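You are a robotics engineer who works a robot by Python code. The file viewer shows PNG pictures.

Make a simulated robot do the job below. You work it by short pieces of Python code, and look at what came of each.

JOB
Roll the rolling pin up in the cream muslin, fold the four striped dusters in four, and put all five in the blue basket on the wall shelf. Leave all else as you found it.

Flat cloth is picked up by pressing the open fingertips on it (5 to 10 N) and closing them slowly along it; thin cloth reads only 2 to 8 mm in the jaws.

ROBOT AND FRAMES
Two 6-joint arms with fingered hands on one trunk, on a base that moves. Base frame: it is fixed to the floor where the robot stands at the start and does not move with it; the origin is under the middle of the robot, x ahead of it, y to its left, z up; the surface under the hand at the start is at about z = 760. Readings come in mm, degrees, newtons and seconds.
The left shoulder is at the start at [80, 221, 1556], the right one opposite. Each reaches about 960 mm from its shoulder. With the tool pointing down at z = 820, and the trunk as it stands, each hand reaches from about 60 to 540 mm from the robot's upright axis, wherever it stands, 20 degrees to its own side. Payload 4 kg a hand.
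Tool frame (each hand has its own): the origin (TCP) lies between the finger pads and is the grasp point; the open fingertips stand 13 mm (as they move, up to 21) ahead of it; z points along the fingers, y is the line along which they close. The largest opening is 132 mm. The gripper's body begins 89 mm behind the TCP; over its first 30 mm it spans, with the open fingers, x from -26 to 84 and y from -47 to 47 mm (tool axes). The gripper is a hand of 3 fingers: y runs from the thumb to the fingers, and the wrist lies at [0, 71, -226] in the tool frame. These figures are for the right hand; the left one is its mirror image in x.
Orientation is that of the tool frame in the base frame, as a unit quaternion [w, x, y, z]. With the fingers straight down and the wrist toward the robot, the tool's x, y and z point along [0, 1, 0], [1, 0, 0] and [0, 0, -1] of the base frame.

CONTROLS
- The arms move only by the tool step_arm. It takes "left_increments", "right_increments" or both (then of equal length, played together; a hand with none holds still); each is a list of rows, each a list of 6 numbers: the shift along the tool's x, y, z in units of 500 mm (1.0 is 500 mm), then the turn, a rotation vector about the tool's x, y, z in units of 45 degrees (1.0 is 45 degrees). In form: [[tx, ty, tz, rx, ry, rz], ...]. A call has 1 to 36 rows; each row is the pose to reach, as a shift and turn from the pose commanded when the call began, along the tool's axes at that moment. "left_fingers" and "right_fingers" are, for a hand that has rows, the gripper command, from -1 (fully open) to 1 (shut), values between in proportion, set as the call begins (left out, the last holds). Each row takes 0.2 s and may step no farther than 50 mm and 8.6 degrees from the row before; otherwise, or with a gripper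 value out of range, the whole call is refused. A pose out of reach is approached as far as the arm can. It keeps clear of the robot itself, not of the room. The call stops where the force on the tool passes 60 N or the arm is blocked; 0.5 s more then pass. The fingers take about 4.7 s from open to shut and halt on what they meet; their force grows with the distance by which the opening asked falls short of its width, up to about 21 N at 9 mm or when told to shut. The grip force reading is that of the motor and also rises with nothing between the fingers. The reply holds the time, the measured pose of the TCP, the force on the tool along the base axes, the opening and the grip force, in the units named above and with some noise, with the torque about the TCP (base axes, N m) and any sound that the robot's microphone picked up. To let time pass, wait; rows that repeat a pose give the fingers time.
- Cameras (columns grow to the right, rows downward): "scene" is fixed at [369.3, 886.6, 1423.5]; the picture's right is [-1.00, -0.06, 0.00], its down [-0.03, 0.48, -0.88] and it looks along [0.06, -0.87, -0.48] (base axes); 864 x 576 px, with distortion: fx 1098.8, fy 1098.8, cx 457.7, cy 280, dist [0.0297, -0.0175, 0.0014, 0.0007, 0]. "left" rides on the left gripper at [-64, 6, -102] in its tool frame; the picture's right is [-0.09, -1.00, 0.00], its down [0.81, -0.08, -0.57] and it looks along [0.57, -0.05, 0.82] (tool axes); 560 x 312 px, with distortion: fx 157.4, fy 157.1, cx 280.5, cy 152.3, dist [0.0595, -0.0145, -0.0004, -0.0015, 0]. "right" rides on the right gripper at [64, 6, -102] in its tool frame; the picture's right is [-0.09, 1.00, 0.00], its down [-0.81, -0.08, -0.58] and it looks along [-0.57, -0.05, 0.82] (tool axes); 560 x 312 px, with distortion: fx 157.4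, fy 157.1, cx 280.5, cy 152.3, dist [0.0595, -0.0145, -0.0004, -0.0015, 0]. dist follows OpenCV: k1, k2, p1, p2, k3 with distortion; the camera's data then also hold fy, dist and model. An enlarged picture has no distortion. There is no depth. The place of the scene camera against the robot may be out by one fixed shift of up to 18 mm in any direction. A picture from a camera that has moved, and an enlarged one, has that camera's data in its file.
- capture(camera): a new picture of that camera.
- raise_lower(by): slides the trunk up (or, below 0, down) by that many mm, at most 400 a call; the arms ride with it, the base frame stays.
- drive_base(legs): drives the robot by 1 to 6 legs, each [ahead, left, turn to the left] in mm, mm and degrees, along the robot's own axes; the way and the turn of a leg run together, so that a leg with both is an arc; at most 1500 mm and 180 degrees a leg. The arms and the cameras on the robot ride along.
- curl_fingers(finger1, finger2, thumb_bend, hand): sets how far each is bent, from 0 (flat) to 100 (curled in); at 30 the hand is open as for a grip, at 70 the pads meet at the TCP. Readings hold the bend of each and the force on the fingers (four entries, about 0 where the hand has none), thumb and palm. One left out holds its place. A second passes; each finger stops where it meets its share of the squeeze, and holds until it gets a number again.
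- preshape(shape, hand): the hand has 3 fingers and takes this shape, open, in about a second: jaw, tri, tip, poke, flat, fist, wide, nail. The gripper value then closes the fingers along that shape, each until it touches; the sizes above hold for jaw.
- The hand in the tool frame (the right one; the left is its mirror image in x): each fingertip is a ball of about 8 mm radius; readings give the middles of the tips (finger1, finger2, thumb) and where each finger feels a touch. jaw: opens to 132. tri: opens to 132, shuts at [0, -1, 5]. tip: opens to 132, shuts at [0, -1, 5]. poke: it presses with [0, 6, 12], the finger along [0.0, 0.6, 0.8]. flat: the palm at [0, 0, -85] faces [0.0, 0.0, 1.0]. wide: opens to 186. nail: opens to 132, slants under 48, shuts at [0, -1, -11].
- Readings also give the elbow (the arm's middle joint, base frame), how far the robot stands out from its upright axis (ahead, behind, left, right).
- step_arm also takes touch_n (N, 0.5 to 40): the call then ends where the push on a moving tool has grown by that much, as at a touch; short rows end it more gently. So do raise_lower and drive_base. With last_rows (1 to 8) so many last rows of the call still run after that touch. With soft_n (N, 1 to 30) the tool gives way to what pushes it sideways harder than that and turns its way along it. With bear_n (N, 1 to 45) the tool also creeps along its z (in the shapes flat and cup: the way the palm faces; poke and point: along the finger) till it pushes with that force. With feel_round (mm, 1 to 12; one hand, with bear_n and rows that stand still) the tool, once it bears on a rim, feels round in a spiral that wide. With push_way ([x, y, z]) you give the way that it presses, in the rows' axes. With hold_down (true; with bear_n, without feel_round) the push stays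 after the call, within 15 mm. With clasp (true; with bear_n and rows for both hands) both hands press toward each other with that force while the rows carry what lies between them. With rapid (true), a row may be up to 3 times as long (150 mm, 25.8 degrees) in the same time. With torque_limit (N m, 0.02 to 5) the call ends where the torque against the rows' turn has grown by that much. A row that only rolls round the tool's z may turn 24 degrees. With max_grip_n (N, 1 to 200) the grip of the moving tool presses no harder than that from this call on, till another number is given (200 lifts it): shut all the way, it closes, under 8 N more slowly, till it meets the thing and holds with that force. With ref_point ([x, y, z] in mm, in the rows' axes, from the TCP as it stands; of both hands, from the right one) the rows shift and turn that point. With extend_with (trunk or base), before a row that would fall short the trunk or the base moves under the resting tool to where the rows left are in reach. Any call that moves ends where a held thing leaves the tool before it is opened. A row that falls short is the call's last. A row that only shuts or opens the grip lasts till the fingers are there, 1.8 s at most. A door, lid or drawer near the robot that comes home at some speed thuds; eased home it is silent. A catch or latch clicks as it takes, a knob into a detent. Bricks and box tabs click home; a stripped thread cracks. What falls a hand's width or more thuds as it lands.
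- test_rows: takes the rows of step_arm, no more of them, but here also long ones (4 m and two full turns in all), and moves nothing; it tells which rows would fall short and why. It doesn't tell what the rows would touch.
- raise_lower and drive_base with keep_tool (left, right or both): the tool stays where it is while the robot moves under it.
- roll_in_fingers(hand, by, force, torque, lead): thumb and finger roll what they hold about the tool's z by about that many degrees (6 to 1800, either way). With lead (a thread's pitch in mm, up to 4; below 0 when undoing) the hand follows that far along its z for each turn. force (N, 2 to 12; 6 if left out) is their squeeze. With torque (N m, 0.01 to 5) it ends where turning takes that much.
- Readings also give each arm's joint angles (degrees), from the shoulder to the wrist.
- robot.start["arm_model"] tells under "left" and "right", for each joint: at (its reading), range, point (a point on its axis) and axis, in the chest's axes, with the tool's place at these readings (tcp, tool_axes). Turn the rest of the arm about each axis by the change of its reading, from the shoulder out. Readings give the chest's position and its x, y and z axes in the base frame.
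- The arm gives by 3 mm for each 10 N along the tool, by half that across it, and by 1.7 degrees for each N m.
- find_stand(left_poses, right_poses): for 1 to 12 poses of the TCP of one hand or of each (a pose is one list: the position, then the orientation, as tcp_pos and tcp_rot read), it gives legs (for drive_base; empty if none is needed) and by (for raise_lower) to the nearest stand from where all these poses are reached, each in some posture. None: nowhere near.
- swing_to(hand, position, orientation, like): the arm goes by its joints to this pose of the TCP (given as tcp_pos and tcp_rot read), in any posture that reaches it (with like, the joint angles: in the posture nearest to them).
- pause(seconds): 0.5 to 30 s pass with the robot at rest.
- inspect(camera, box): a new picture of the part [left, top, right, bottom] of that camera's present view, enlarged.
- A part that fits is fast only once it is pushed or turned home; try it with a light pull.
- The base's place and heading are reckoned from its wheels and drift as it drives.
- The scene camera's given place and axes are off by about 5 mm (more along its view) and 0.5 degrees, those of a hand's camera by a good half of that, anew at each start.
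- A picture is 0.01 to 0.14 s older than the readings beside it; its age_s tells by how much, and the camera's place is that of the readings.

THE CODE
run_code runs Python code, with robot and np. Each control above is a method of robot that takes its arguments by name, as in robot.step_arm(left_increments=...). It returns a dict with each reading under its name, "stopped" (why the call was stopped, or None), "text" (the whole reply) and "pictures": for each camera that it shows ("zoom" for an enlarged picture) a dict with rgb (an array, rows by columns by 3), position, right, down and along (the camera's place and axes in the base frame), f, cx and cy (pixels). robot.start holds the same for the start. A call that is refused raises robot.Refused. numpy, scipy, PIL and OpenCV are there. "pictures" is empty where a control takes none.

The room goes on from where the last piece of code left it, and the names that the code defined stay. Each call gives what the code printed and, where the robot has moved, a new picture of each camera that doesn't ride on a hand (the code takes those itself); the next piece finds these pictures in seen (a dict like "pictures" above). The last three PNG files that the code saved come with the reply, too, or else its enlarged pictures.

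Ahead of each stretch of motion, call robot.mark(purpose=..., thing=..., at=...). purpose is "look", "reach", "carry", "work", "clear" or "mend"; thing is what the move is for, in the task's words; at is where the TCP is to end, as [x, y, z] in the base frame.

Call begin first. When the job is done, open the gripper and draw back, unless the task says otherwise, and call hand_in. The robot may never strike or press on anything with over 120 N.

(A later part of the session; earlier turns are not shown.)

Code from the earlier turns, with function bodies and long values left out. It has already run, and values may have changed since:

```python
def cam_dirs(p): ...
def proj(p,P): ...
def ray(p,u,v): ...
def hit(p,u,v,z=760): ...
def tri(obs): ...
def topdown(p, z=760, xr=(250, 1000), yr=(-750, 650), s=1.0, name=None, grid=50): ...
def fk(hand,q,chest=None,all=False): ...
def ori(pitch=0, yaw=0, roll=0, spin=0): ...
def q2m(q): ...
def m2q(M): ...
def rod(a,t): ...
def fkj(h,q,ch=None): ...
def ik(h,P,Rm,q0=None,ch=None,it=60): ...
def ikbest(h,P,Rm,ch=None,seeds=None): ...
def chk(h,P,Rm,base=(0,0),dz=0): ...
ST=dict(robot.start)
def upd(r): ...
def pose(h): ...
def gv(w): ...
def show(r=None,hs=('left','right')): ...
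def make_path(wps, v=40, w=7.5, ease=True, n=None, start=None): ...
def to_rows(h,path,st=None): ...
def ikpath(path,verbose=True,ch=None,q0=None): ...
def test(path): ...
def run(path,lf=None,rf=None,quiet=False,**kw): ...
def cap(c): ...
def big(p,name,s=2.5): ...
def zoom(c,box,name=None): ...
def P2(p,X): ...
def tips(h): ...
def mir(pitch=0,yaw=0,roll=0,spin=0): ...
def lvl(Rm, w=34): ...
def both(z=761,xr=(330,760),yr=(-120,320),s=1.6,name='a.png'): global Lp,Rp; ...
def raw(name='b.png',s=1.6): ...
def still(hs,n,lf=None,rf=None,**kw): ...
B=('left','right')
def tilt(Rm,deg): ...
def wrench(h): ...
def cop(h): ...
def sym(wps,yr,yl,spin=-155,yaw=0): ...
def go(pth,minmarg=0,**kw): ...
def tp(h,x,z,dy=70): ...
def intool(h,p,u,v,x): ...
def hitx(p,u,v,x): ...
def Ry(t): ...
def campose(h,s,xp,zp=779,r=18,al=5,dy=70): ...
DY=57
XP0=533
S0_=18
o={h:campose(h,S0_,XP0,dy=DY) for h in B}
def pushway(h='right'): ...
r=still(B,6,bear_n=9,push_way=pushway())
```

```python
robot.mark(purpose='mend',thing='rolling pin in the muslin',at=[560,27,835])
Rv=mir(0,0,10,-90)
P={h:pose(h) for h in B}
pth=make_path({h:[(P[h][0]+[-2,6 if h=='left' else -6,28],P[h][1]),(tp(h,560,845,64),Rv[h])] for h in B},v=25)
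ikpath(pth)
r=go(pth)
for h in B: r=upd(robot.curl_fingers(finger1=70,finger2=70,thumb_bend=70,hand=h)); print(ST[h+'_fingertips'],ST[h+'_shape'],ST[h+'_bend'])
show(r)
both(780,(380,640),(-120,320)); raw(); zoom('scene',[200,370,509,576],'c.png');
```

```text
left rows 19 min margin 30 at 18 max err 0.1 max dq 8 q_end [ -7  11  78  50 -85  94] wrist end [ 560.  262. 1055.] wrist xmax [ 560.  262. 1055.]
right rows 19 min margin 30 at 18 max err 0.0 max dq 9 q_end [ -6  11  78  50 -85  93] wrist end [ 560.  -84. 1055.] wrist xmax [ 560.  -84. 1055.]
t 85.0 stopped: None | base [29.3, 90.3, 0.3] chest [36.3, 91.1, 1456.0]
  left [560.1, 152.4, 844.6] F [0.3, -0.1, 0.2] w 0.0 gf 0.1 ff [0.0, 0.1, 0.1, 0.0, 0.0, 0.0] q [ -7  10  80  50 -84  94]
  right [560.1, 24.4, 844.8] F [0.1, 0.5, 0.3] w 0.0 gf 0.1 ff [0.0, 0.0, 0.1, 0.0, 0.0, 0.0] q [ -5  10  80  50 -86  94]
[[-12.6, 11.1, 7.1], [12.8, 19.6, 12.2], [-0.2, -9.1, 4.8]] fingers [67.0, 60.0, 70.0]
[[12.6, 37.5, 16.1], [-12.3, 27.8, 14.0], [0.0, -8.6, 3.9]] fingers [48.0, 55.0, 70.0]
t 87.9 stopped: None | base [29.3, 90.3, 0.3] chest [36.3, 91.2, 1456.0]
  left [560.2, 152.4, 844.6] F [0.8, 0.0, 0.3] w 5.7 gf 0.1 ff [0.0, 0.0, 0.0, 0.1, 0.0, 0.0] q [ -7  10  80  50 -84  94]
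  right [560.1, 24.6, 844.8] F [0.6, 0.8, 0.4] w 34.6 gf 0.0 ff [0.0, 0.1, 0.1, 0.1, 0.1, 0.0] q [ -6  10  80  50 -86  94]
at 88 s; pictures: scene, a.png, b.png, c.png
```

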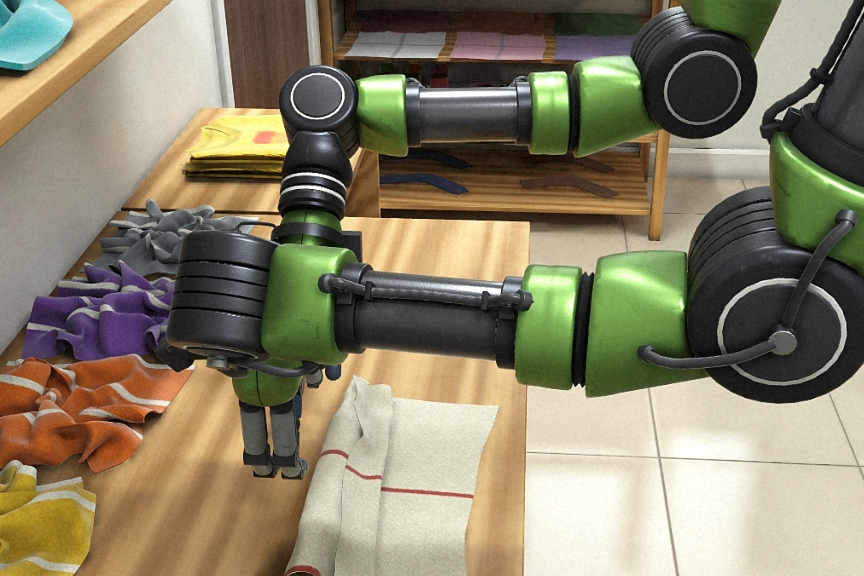

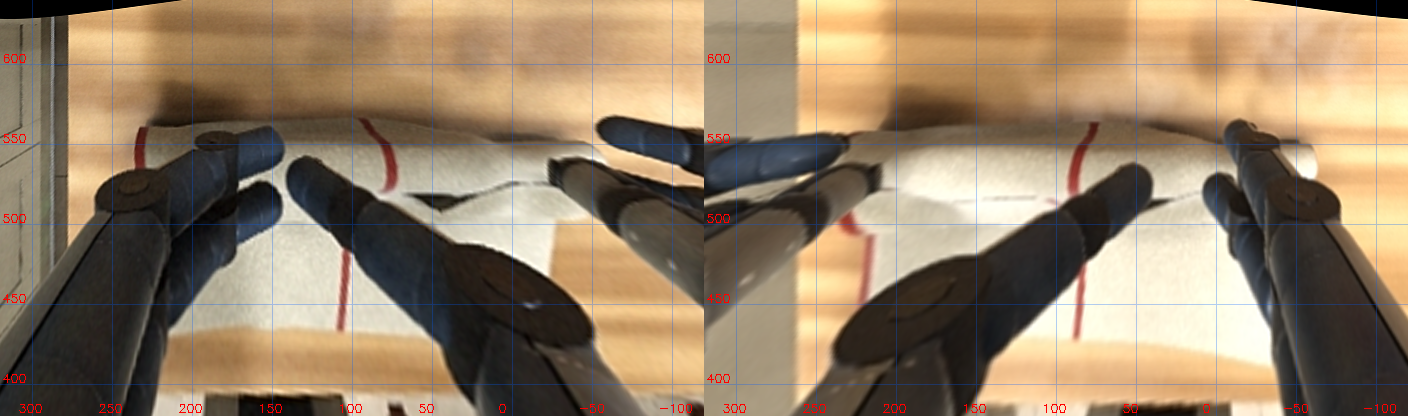

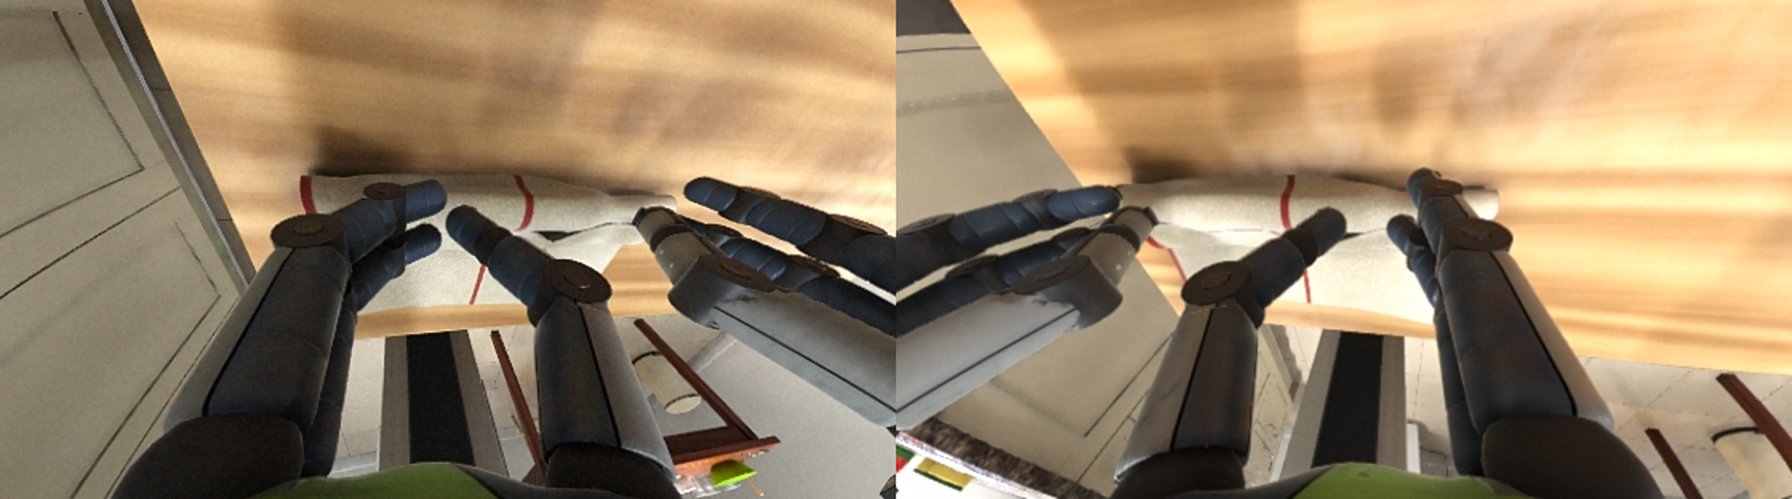

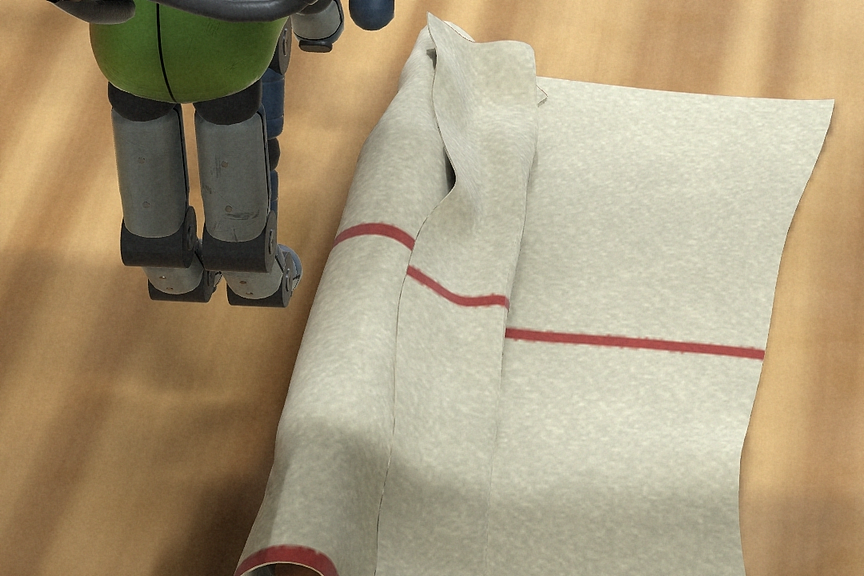

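```python
zs=zoom('scene',[200,370,509,576])
print('stripe top',hit(zs,372,227,795),hit(zs,372,227,797),'left end',hit(zs,285,548,790))
Rv=mir(0,0,6,-90)
def railpath(h,xp,u0,dmax,r=18,zp=779,step=3.5):
    Rm=Rv[h]; balls=[(Rm@np.array(t),rb) for t,rb in zip(([12,8,5],[-12,8,5],[0,-9,4]),(8,8,9))]
    us=np.arange(u0,-45,-0.1); H=np.full(us.shape,-1e9)
    for b,rb in balls:
        q=(r+rb)**2-(us+b[0])**2; H=np.maximum(H,np.where(q>0,np.sqrt(np.maximum(q,0))-b[2],-1e9))
    d=np.r_[0,np.cumsum(np.hypot(np.diff(us),np.diff(H)))]
    ds=np.linspace(0,dmax,int(round(dmax/step))+1)
    return [(xp-x+np.interp(x,d,us),zp+np.interp(x,d,H)) for x in ds]
rp=railpath('right',537,26,60); print(np.round(rp,1).tolist())
robot.mark(purpose='reach',thing='rolling pin in the muslin',at=[563,30,806])
r=go(make_path({h:[(tp(h,rp[0][0],rp[0][1]+7,59),Rv[h])] for h in B},v=9))
for h in B: print(ST[h+'_fingertips'])
Lp=cap('left');Rp=cap('right'); raw(); zoom('scene',[200,370,509,576],'c.png');
```

```text
stripe top [535.82160365  81.32268001 795.        ] [535.29170196  83.88521723 797.        ] left end [537.87173546 225.86755024 790.        ]
[[563.0, 806.7], [556.4, 808.4], [549.6, 809.7], [542.6, 810.5], [535.5, 810.8], [528.5, 810.7], [521.5, 810.0], [514.6, 808.9], [507.6, 809.0], [500.6, 809.7], [493.7, 810.5], [486.6, 810.8], [479.6, 810.6], [472.6, 810.0], [465.7, 808.9], [459.0, 807.3], [452.6, 805.3], [446.4, 803.0]]
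t 89.7 stopped: None | base [29.3, 90.3, 0.3] chest [36.4, 91.2, 1456.0]
  left [563.0, 148.3, 813.6] F [-0.2, -0.1, 0.2] w 5.7 gf 0.0 ff [0.1, 0.0, 0.0, 0.0, 0.0, 0.1] q [ -9  12  73  46 -80  93]
  right [563.2, 29.6, 814.1] F [0.0, 0.2, 0.4] w 10.0 gf 0.0 ff [0.1, 0.0, 0.0, 0.0, 0.0, 0.1] q [ -8  12  74  46 -81  92]
[[-12.0, 8.1, 5.5], [12.2, 9.1, 6.3], [-0.2, -9.1, 4.8]]
[[12.1, 13.1, 8.0], [-11.4, 8.4, 6.0], [0.0, -8.6, 3.9]]
at 90 s; pictures: scene, b.png, c.png
```

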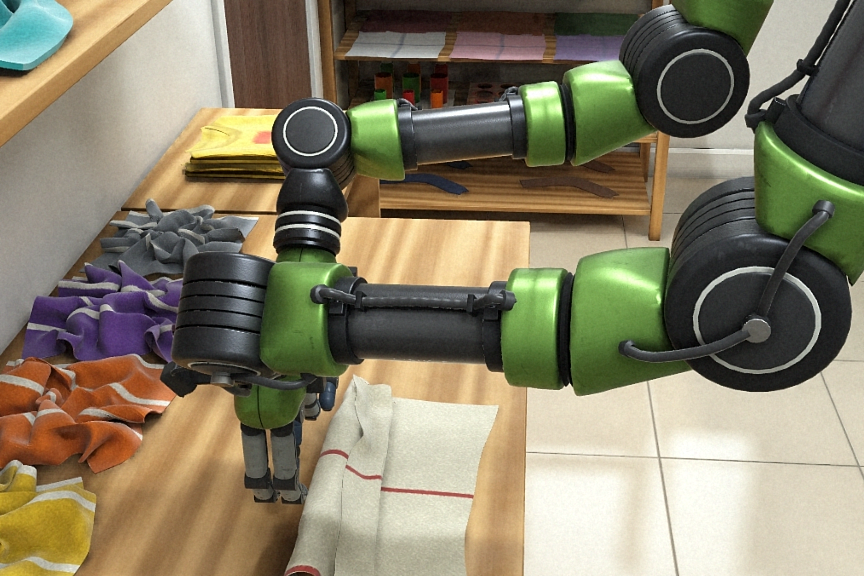

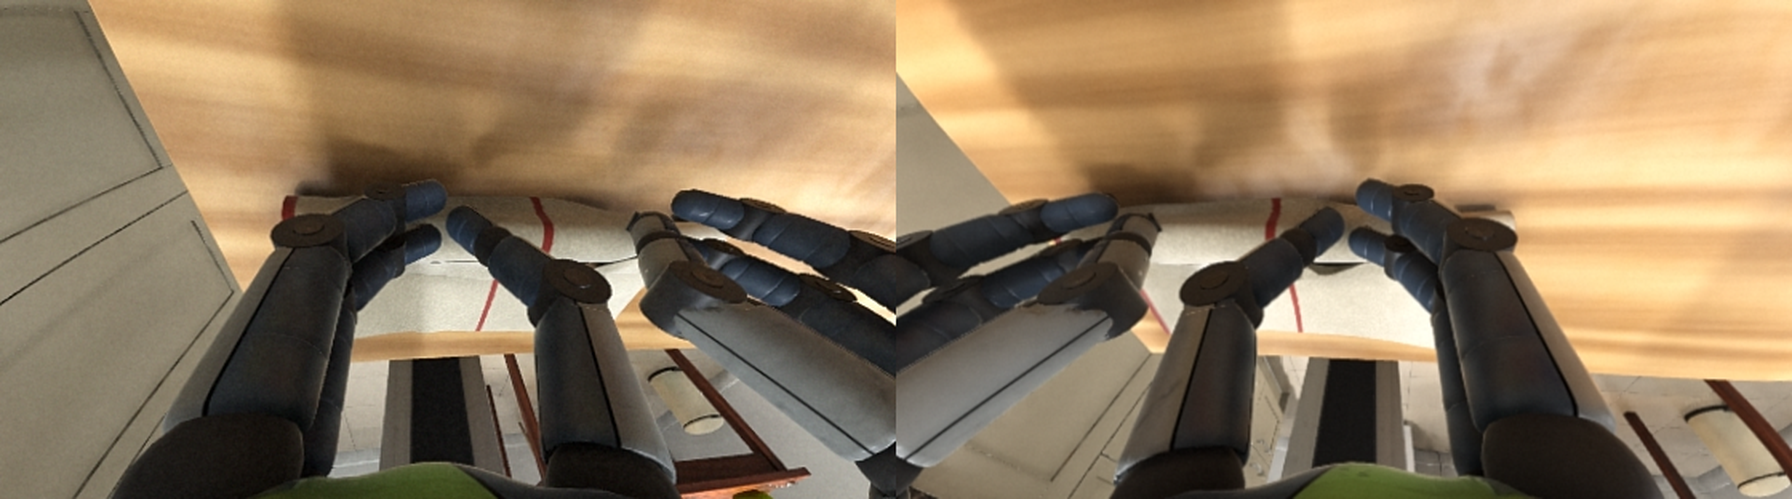

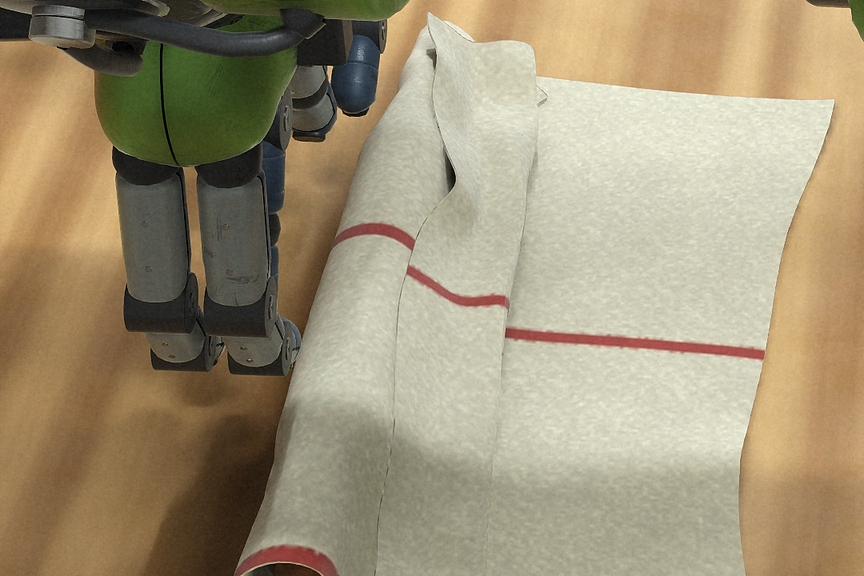

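```python
robot.mark(purpose='work',thing='rolling pin in the muslin',at=[446,30,803])
r=go(make_path({h:[(tp(h,561.5,806.5,59),Rv[h])] for h in B},v=4,ease=False))
r=still(B,3,bear_n=6)
for h in B: print(ST[h+'_fingertips'],r.get(h+'_mean force'))
def rollrows(seg):
    out={}
    for h in B:
        P,Rm=pose(h); out[h]=[(P+[x-seg[0][0],0,z-seg[0][1]],Rm) for x,z in seg[1:]]
    return out
ok=all(ST[h+'_ft_force'][2]>3 for h in B); print(ok)
if ok:
    r=run(rollrows(rp[:10]),bear_n=6)
    for h in B: print(ST[h+'_fingertips'])
both(780,(380,640),(-120,320)); raw(); zoom('scene',[200,370,509,576],'c.png');
```

```text
t 90.8 stopped: None | base [29.3, 90.3, 0.3] chest [36.3, 91.1, 1456.0]
  left [561.2, 147.7, 806.4] F [-0.1, 0.1, 0.5] w 5.7 gf 0.0 ff [0.1, 0.0, 0.1, 0.0, 0.0, 0.0] q [ -9  12  72  46 -80  92]
  right [561.5, 30.1, 806.4] F [0.0, 0.1, 0.2] w 6.0 gf 0.1 ff [0.1, 0.0, 0.0, 0.0, 0.0, 0.1] q [ -8  12  73  46 -80  92]
t 91.9 stopped: None | base [29.3, 90.3, 0.3] chest [36.4, 91.2, 1456.0]
  left [561.3, 146.7, 800.0] F [0.3, 0.2, 0.1] w 5.7 gf 0.1 ff [0.1, 0.0, 0.0, 0.1, 0.0, 0.1] q [ -9  12  70  46 -79  91]
  right [561.2, 30.8, 799.9] F [0.2, 0.0, 0.3] w 6.0 gf 0.0 ff [0.0, 0.0, 0.1, 0.0, 0.0, 0.0] q [ -8  12  71  46 -79  91]
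[[-12.0, 8.1, 5.5], [11.8, 8.1, 5.4], [-0.2, -9.1, 4.8]] [0.27, 0.21, 0.13]
[[11.6, 7.2, 6.2], [-11.4, 8.4, 6.0], [0.0, -8.6, 3.9]] [0.16, -0.02, 0.33]
False
at 92 s; pictures: scene, a.png, b.png, c.png
```

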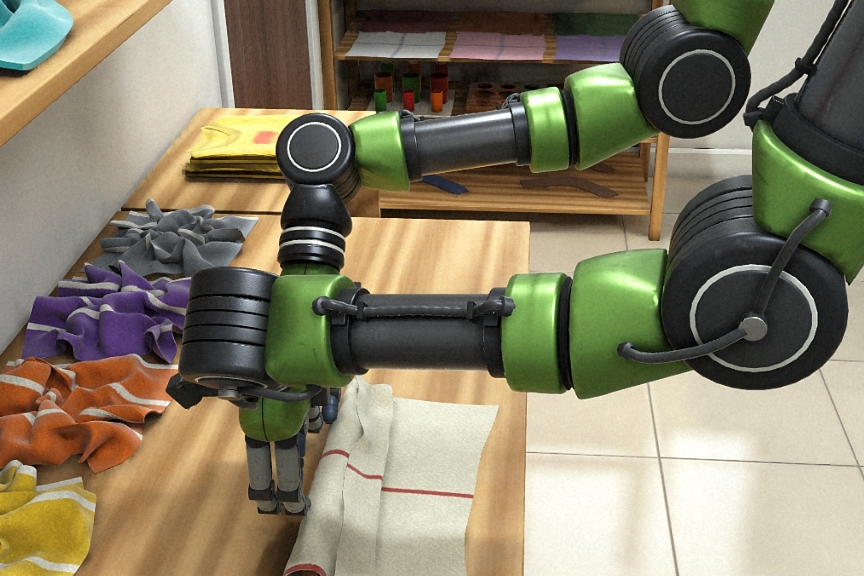

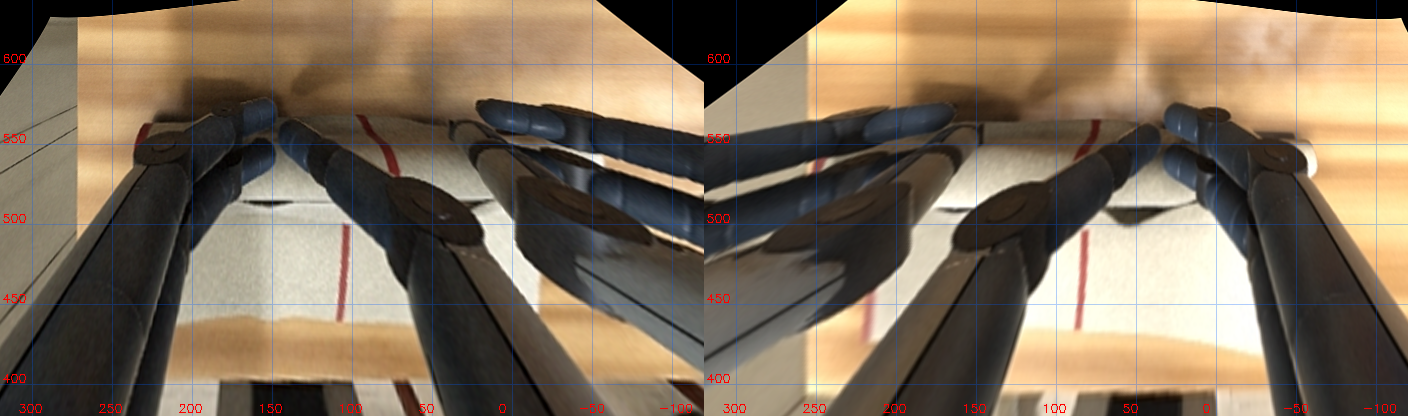

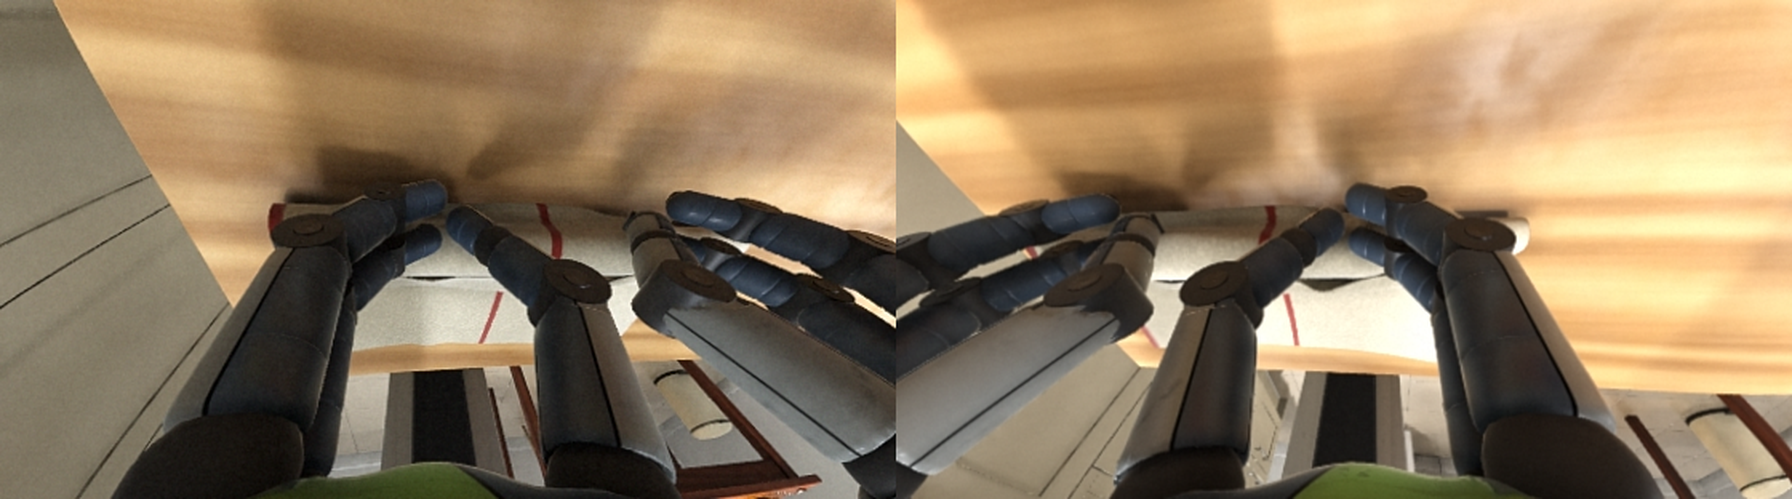

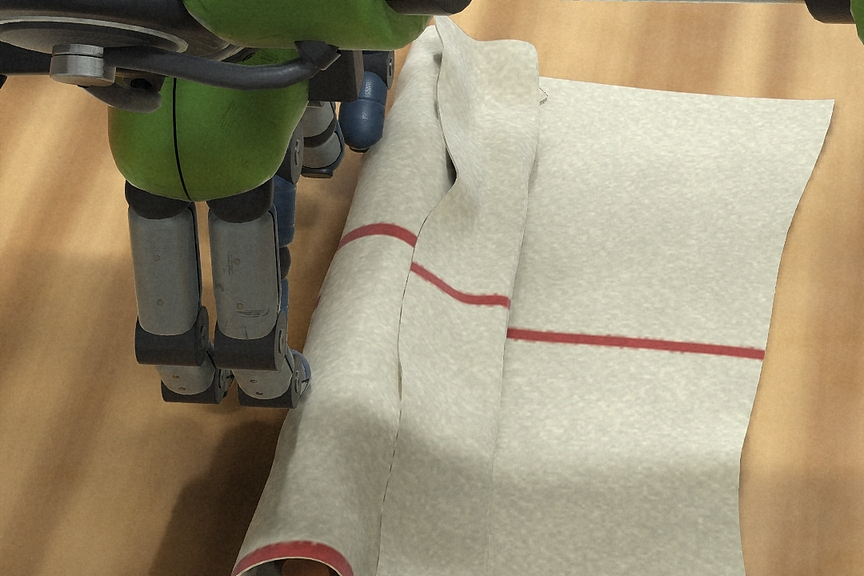

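```python
XP=532
r=go(make_path({h:[(tp(h,557,810,59),Rv[h]),(tp(h,XP+14,813,59),Rv[h]),(tp(h,XP+13,808,59),Rv[h])] for h in B},v=6,ease=False))
r=still(B,3,bear_n=6)
for h in B: print(ST[h+'_fingertips'],r.get(h+'_mean force'),r.get(h+'_touch'))
both(780,(380,640),(-120,320)); raw(); zoom('scene',[200,370,509,576],'c.png');
```

```text
t 93.3 stopped: None | base [29.3, 90.3, 0.3] chest [36.5, 91.2, 1456.0]
  left [544.9, 148.0, 808.0] F [-0.1, 0.2, -0.1] w 5.7 gf 0.1 ff [0.0, 0.0, 0.0, 0.0, 0.0, 0.0] q [-10   9  76  46 -80  93]
  right [545.2, 30.4, 808.0] F [-0.1, 0.2, 0.7] w 6.0 gf 0.1 ff [0.0, 0.0, 0.1, 0.0, 0.0, 0.0] q [ -8   9  76  46 -81  93]
t 94.2 stopped: None | base [29.3, 90.3, 0.3] chest [35.2, 91.3, 1456.2]
  left [545.0, 148.1, 805.4] F [0.4, 1.5, 5.1] w 5.7 gf 0.0 ff [0.0, 0.0, 0.0, 0.0, 0.0, 0.0] q [-10  10  75  46 -80  93]
  right [544.9, 30.0, 806.1] F [0.1, -0.7, 3.8] w 6.0 gf 0.1 ff [0.0, 0.0, 0.1, 0.0, 0.1, 0.0] q [ -8   9  76  46 -80  92]
[[-12.0, 8.1, 5.5], [12.0, 7.5, 3.4], [-0.2, -9.1, 4.8]] [0.29, 0.79, 2.4] None
[[11.6, 7.2, 6.2], [-11.8, 6.0, 3.8], [0.0, -8.6, 3.9]] [-0.05, -0.23, 2.81] None
at 95 s; pictures: scene, a.png, b.png, c.png
```

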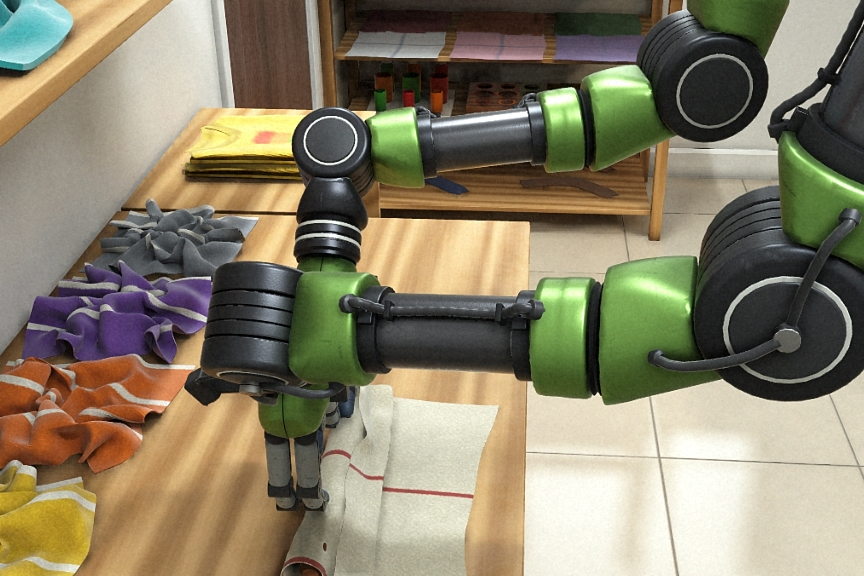

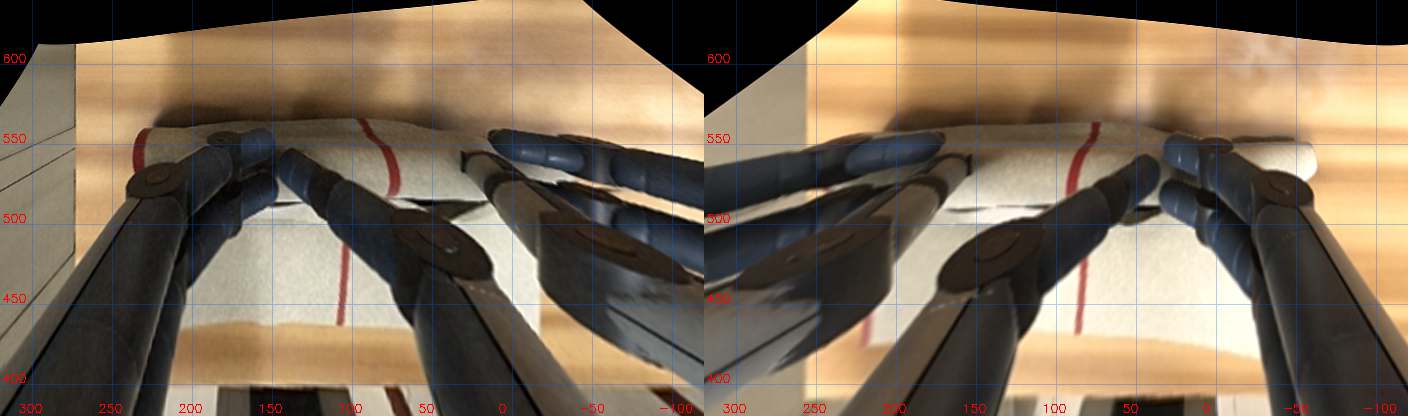

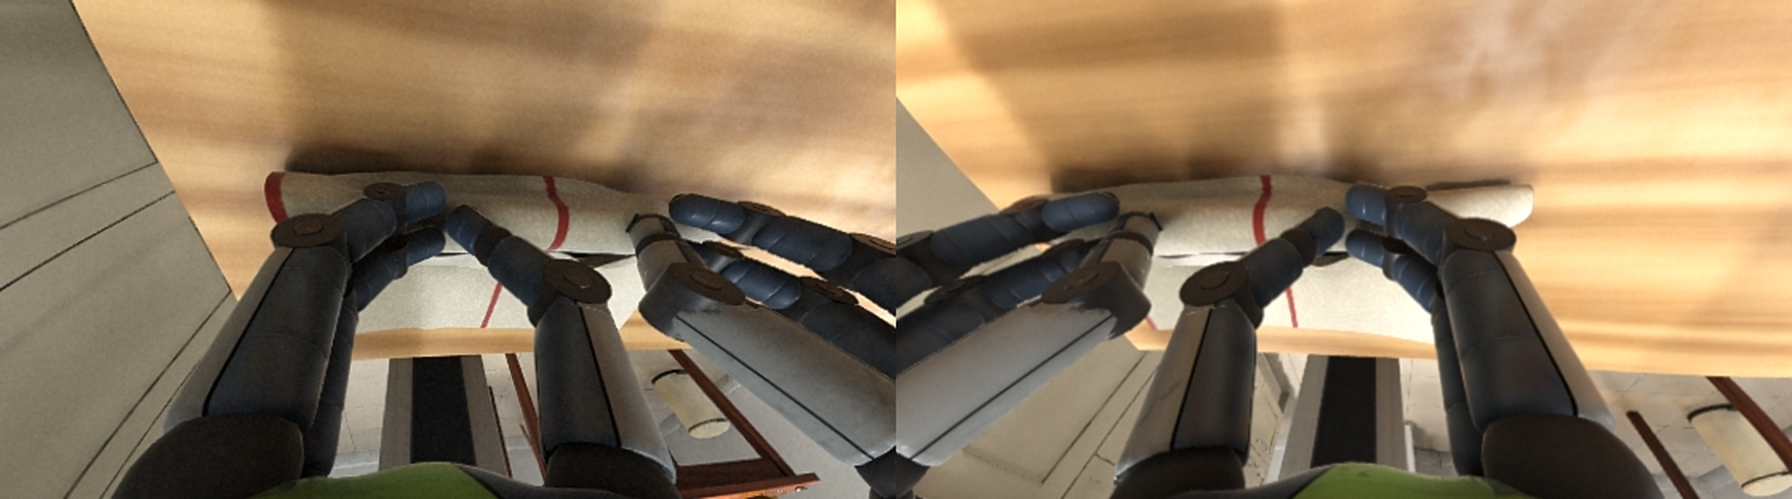

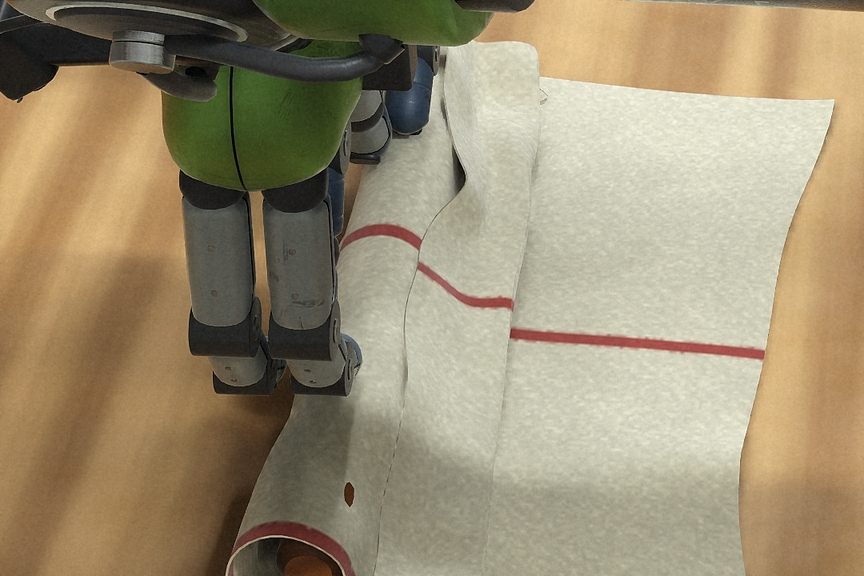

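```python
rp=railpath('right',531,14,42,step=2.8); print(np.round(rp,1).tolist())
r=run(rollrows(rp[:11]),bear_n=6)
for h in B: print(ST[h+'_fingertips'])
both(780,(380,640),(-120,320)); raw(); zoom('scene',[240,370,549,576],'c.png');
```

```text
[[545.0, 810.7], [539.4, 810.8], [533.8, 810.6], [528.3, 810.0], [522.8, 809.2], [517.2, 809.0], [511.7, 809.0], [506.2, 809.9], [500.7, 810.5], [495.1, 810.8], [489.5, 810.8], [483.9, 810.5], [478.4, 809.8], [472.9, 808.9], [467.6, 807.8], [462.4, 806.3]]
t 97.1 stopped: None | base [29.3, 90.3, 0.3] chest [34.1, 91.3, 1456.1]
  left [490.1, 148.0, 805.2] F [1.1, 1.2, 5.5] w 3.4 gf 0.0 ff [0.0, 0.0, 0.0, 0.0, 0.0, 0.0] q [-11   1  86  46 -80  95]
  right [490.0, 30.9, 805.7] F [0.4, -0.6, 5.3] w 3.3 gf 0.0 ff [0.0, 0.0, 0.1, 0.0, 0.0, 0.0] q [-10   1  86  46 -80  94]
[[-11.9, 5.0, 3.8], [12.1, 8.0, 4.7], [-0.2, -9.1, 4.8]]
[[12.2, 4.3, 3.3], [-11.9, 8.1, 5.1], [0.0, -8.6, 3.9]]
at 98 s; pictures: scene, a.png, b.png, c.png
```

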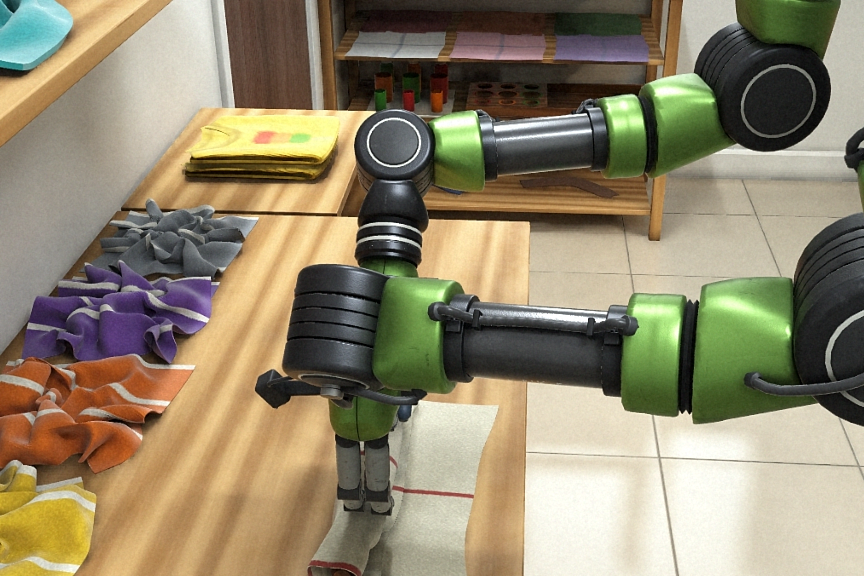

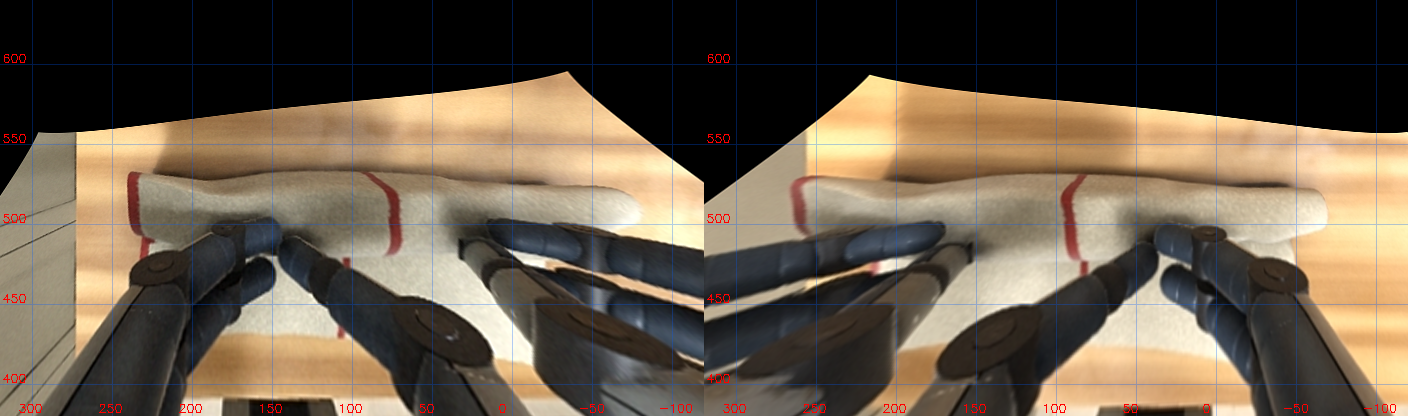

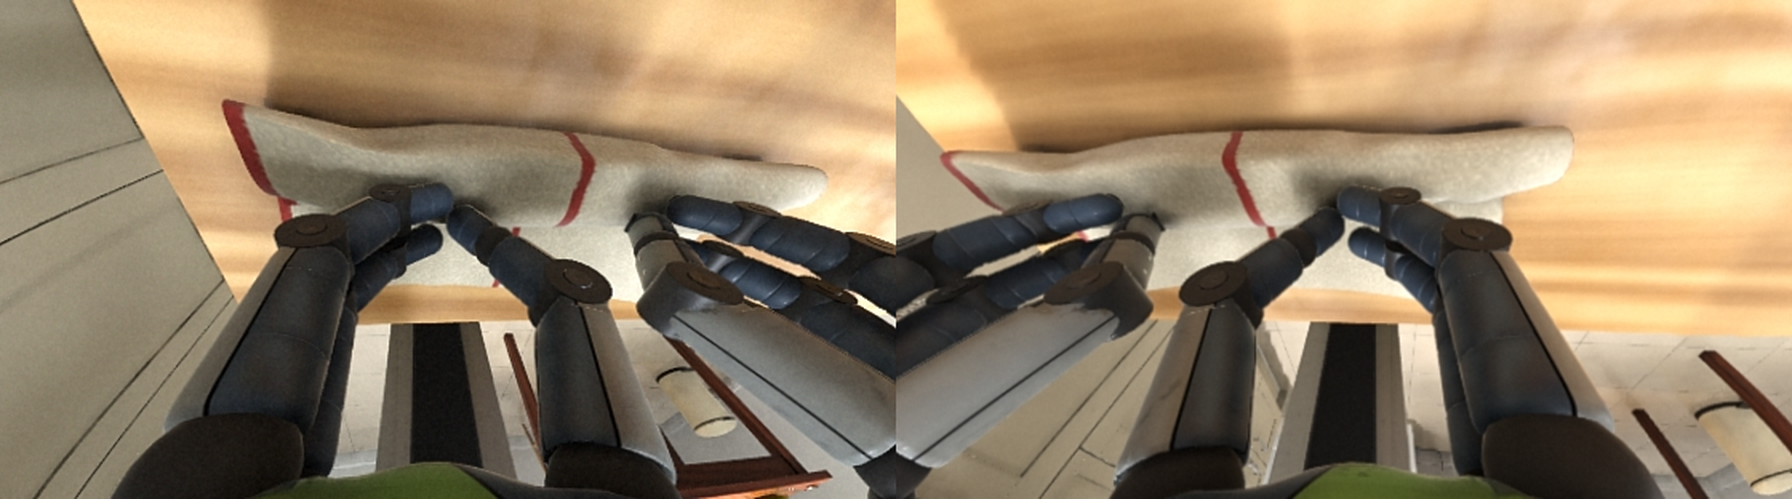

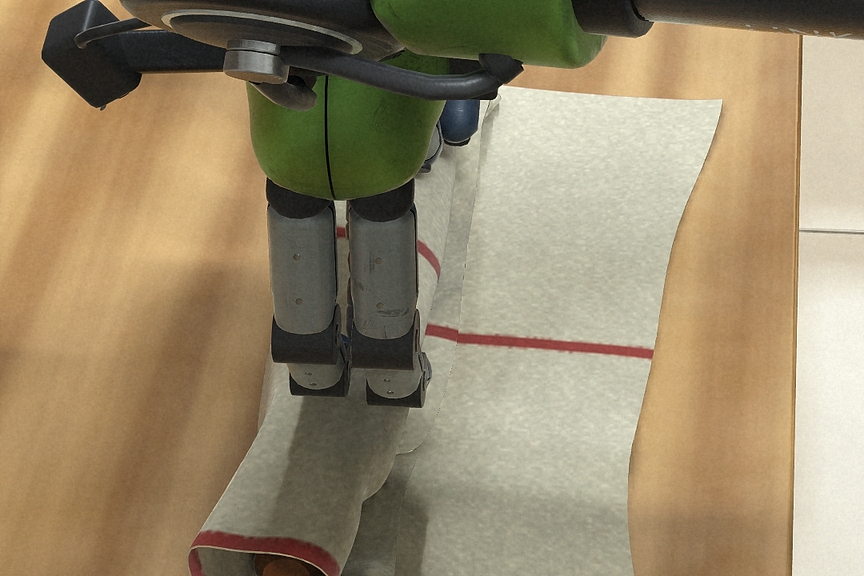

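```python
r=run(rollrows(rp[10:15]),bear_n=6)
for h in B: print(ST[h+'_fingertips'])
both(780,(360,620),(-120,320)); raw(); zoom('scene',[260,370,569,576],'c.png');
```

```text
t 101.6 stopped: None | base [29.3, 90.3, 0.3] chest [35.2, 91.2, 1455.9]
  left [467.3, 148.0, 798.7] F [0.1, -0.4, 0.4] w 6.0 gf 0.1 ff [0.0, 0.1, 0.1, 0.0, 0.1, 0.1] q [-12  -2  88  46 -79  95]
  right [467.2, 30.7, 801.1] F [0.2, 0.4, 0.4] w 5.2 gf 0.0 ff [0.0, 0.0, 0.1, 0.0, 0.0, 0.0] q [-10  -3  89  46 -80  95]
[[-11.9, 8.5, 4.8], [12.1, 8.0, 4.7], [-0.2, -9.1, 4.8]]
[[11.1, 6.7, 5.7], [-11.9, 8.1, 5.1], [0.0, -8.6, 3.9]]
at 102 s; pictures: scene, a.png, b.png, c.png
```

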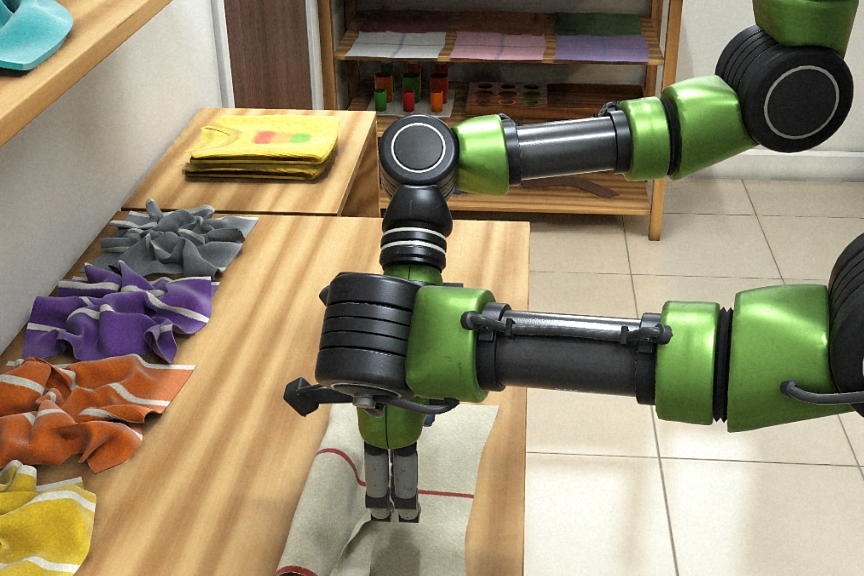

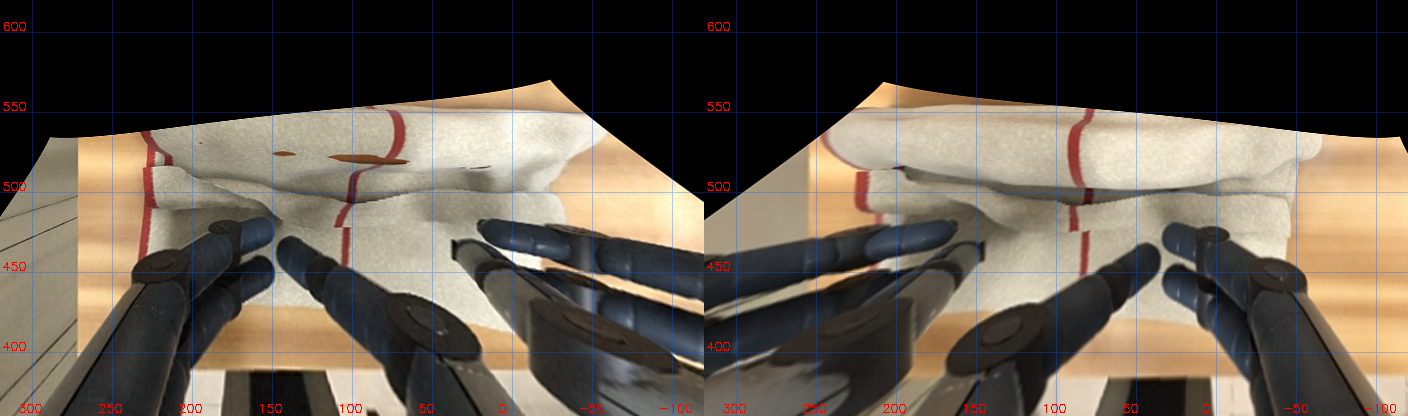

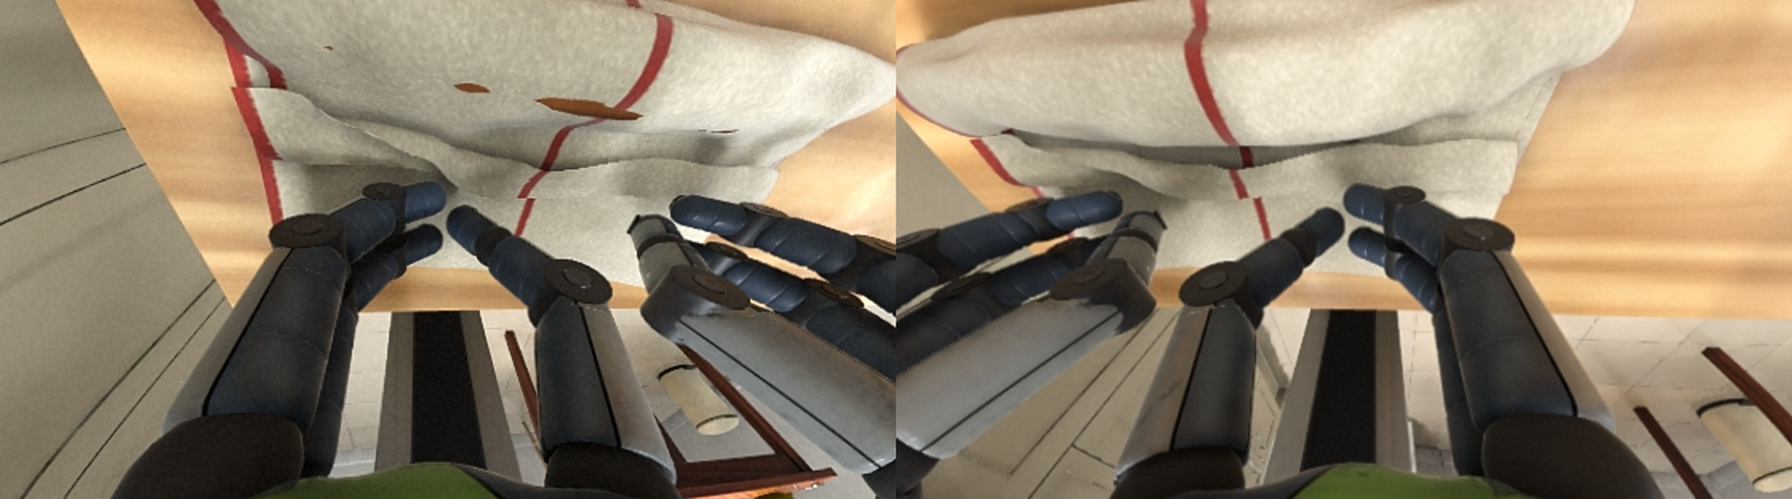

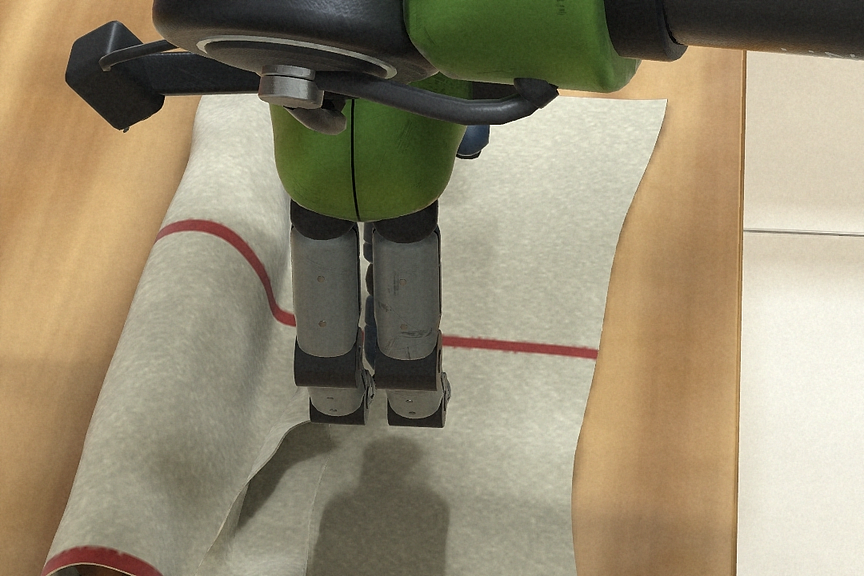

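```python
both(790,(400,620),(-120,320)); raw(); zs=zoom('scene',[260,370,569,576],'c.png')
print(hit(zs,195,222,795),hit(zs,100,548,795))
r=robot.capture(camera='scene'); print(r['text'])
```

```text
[539.39418255  78.88773552 795.        ] [541.56708643 231.45659604 795.        ]
taken
at 102 s; pictures: a.png, b.png, c.png
```

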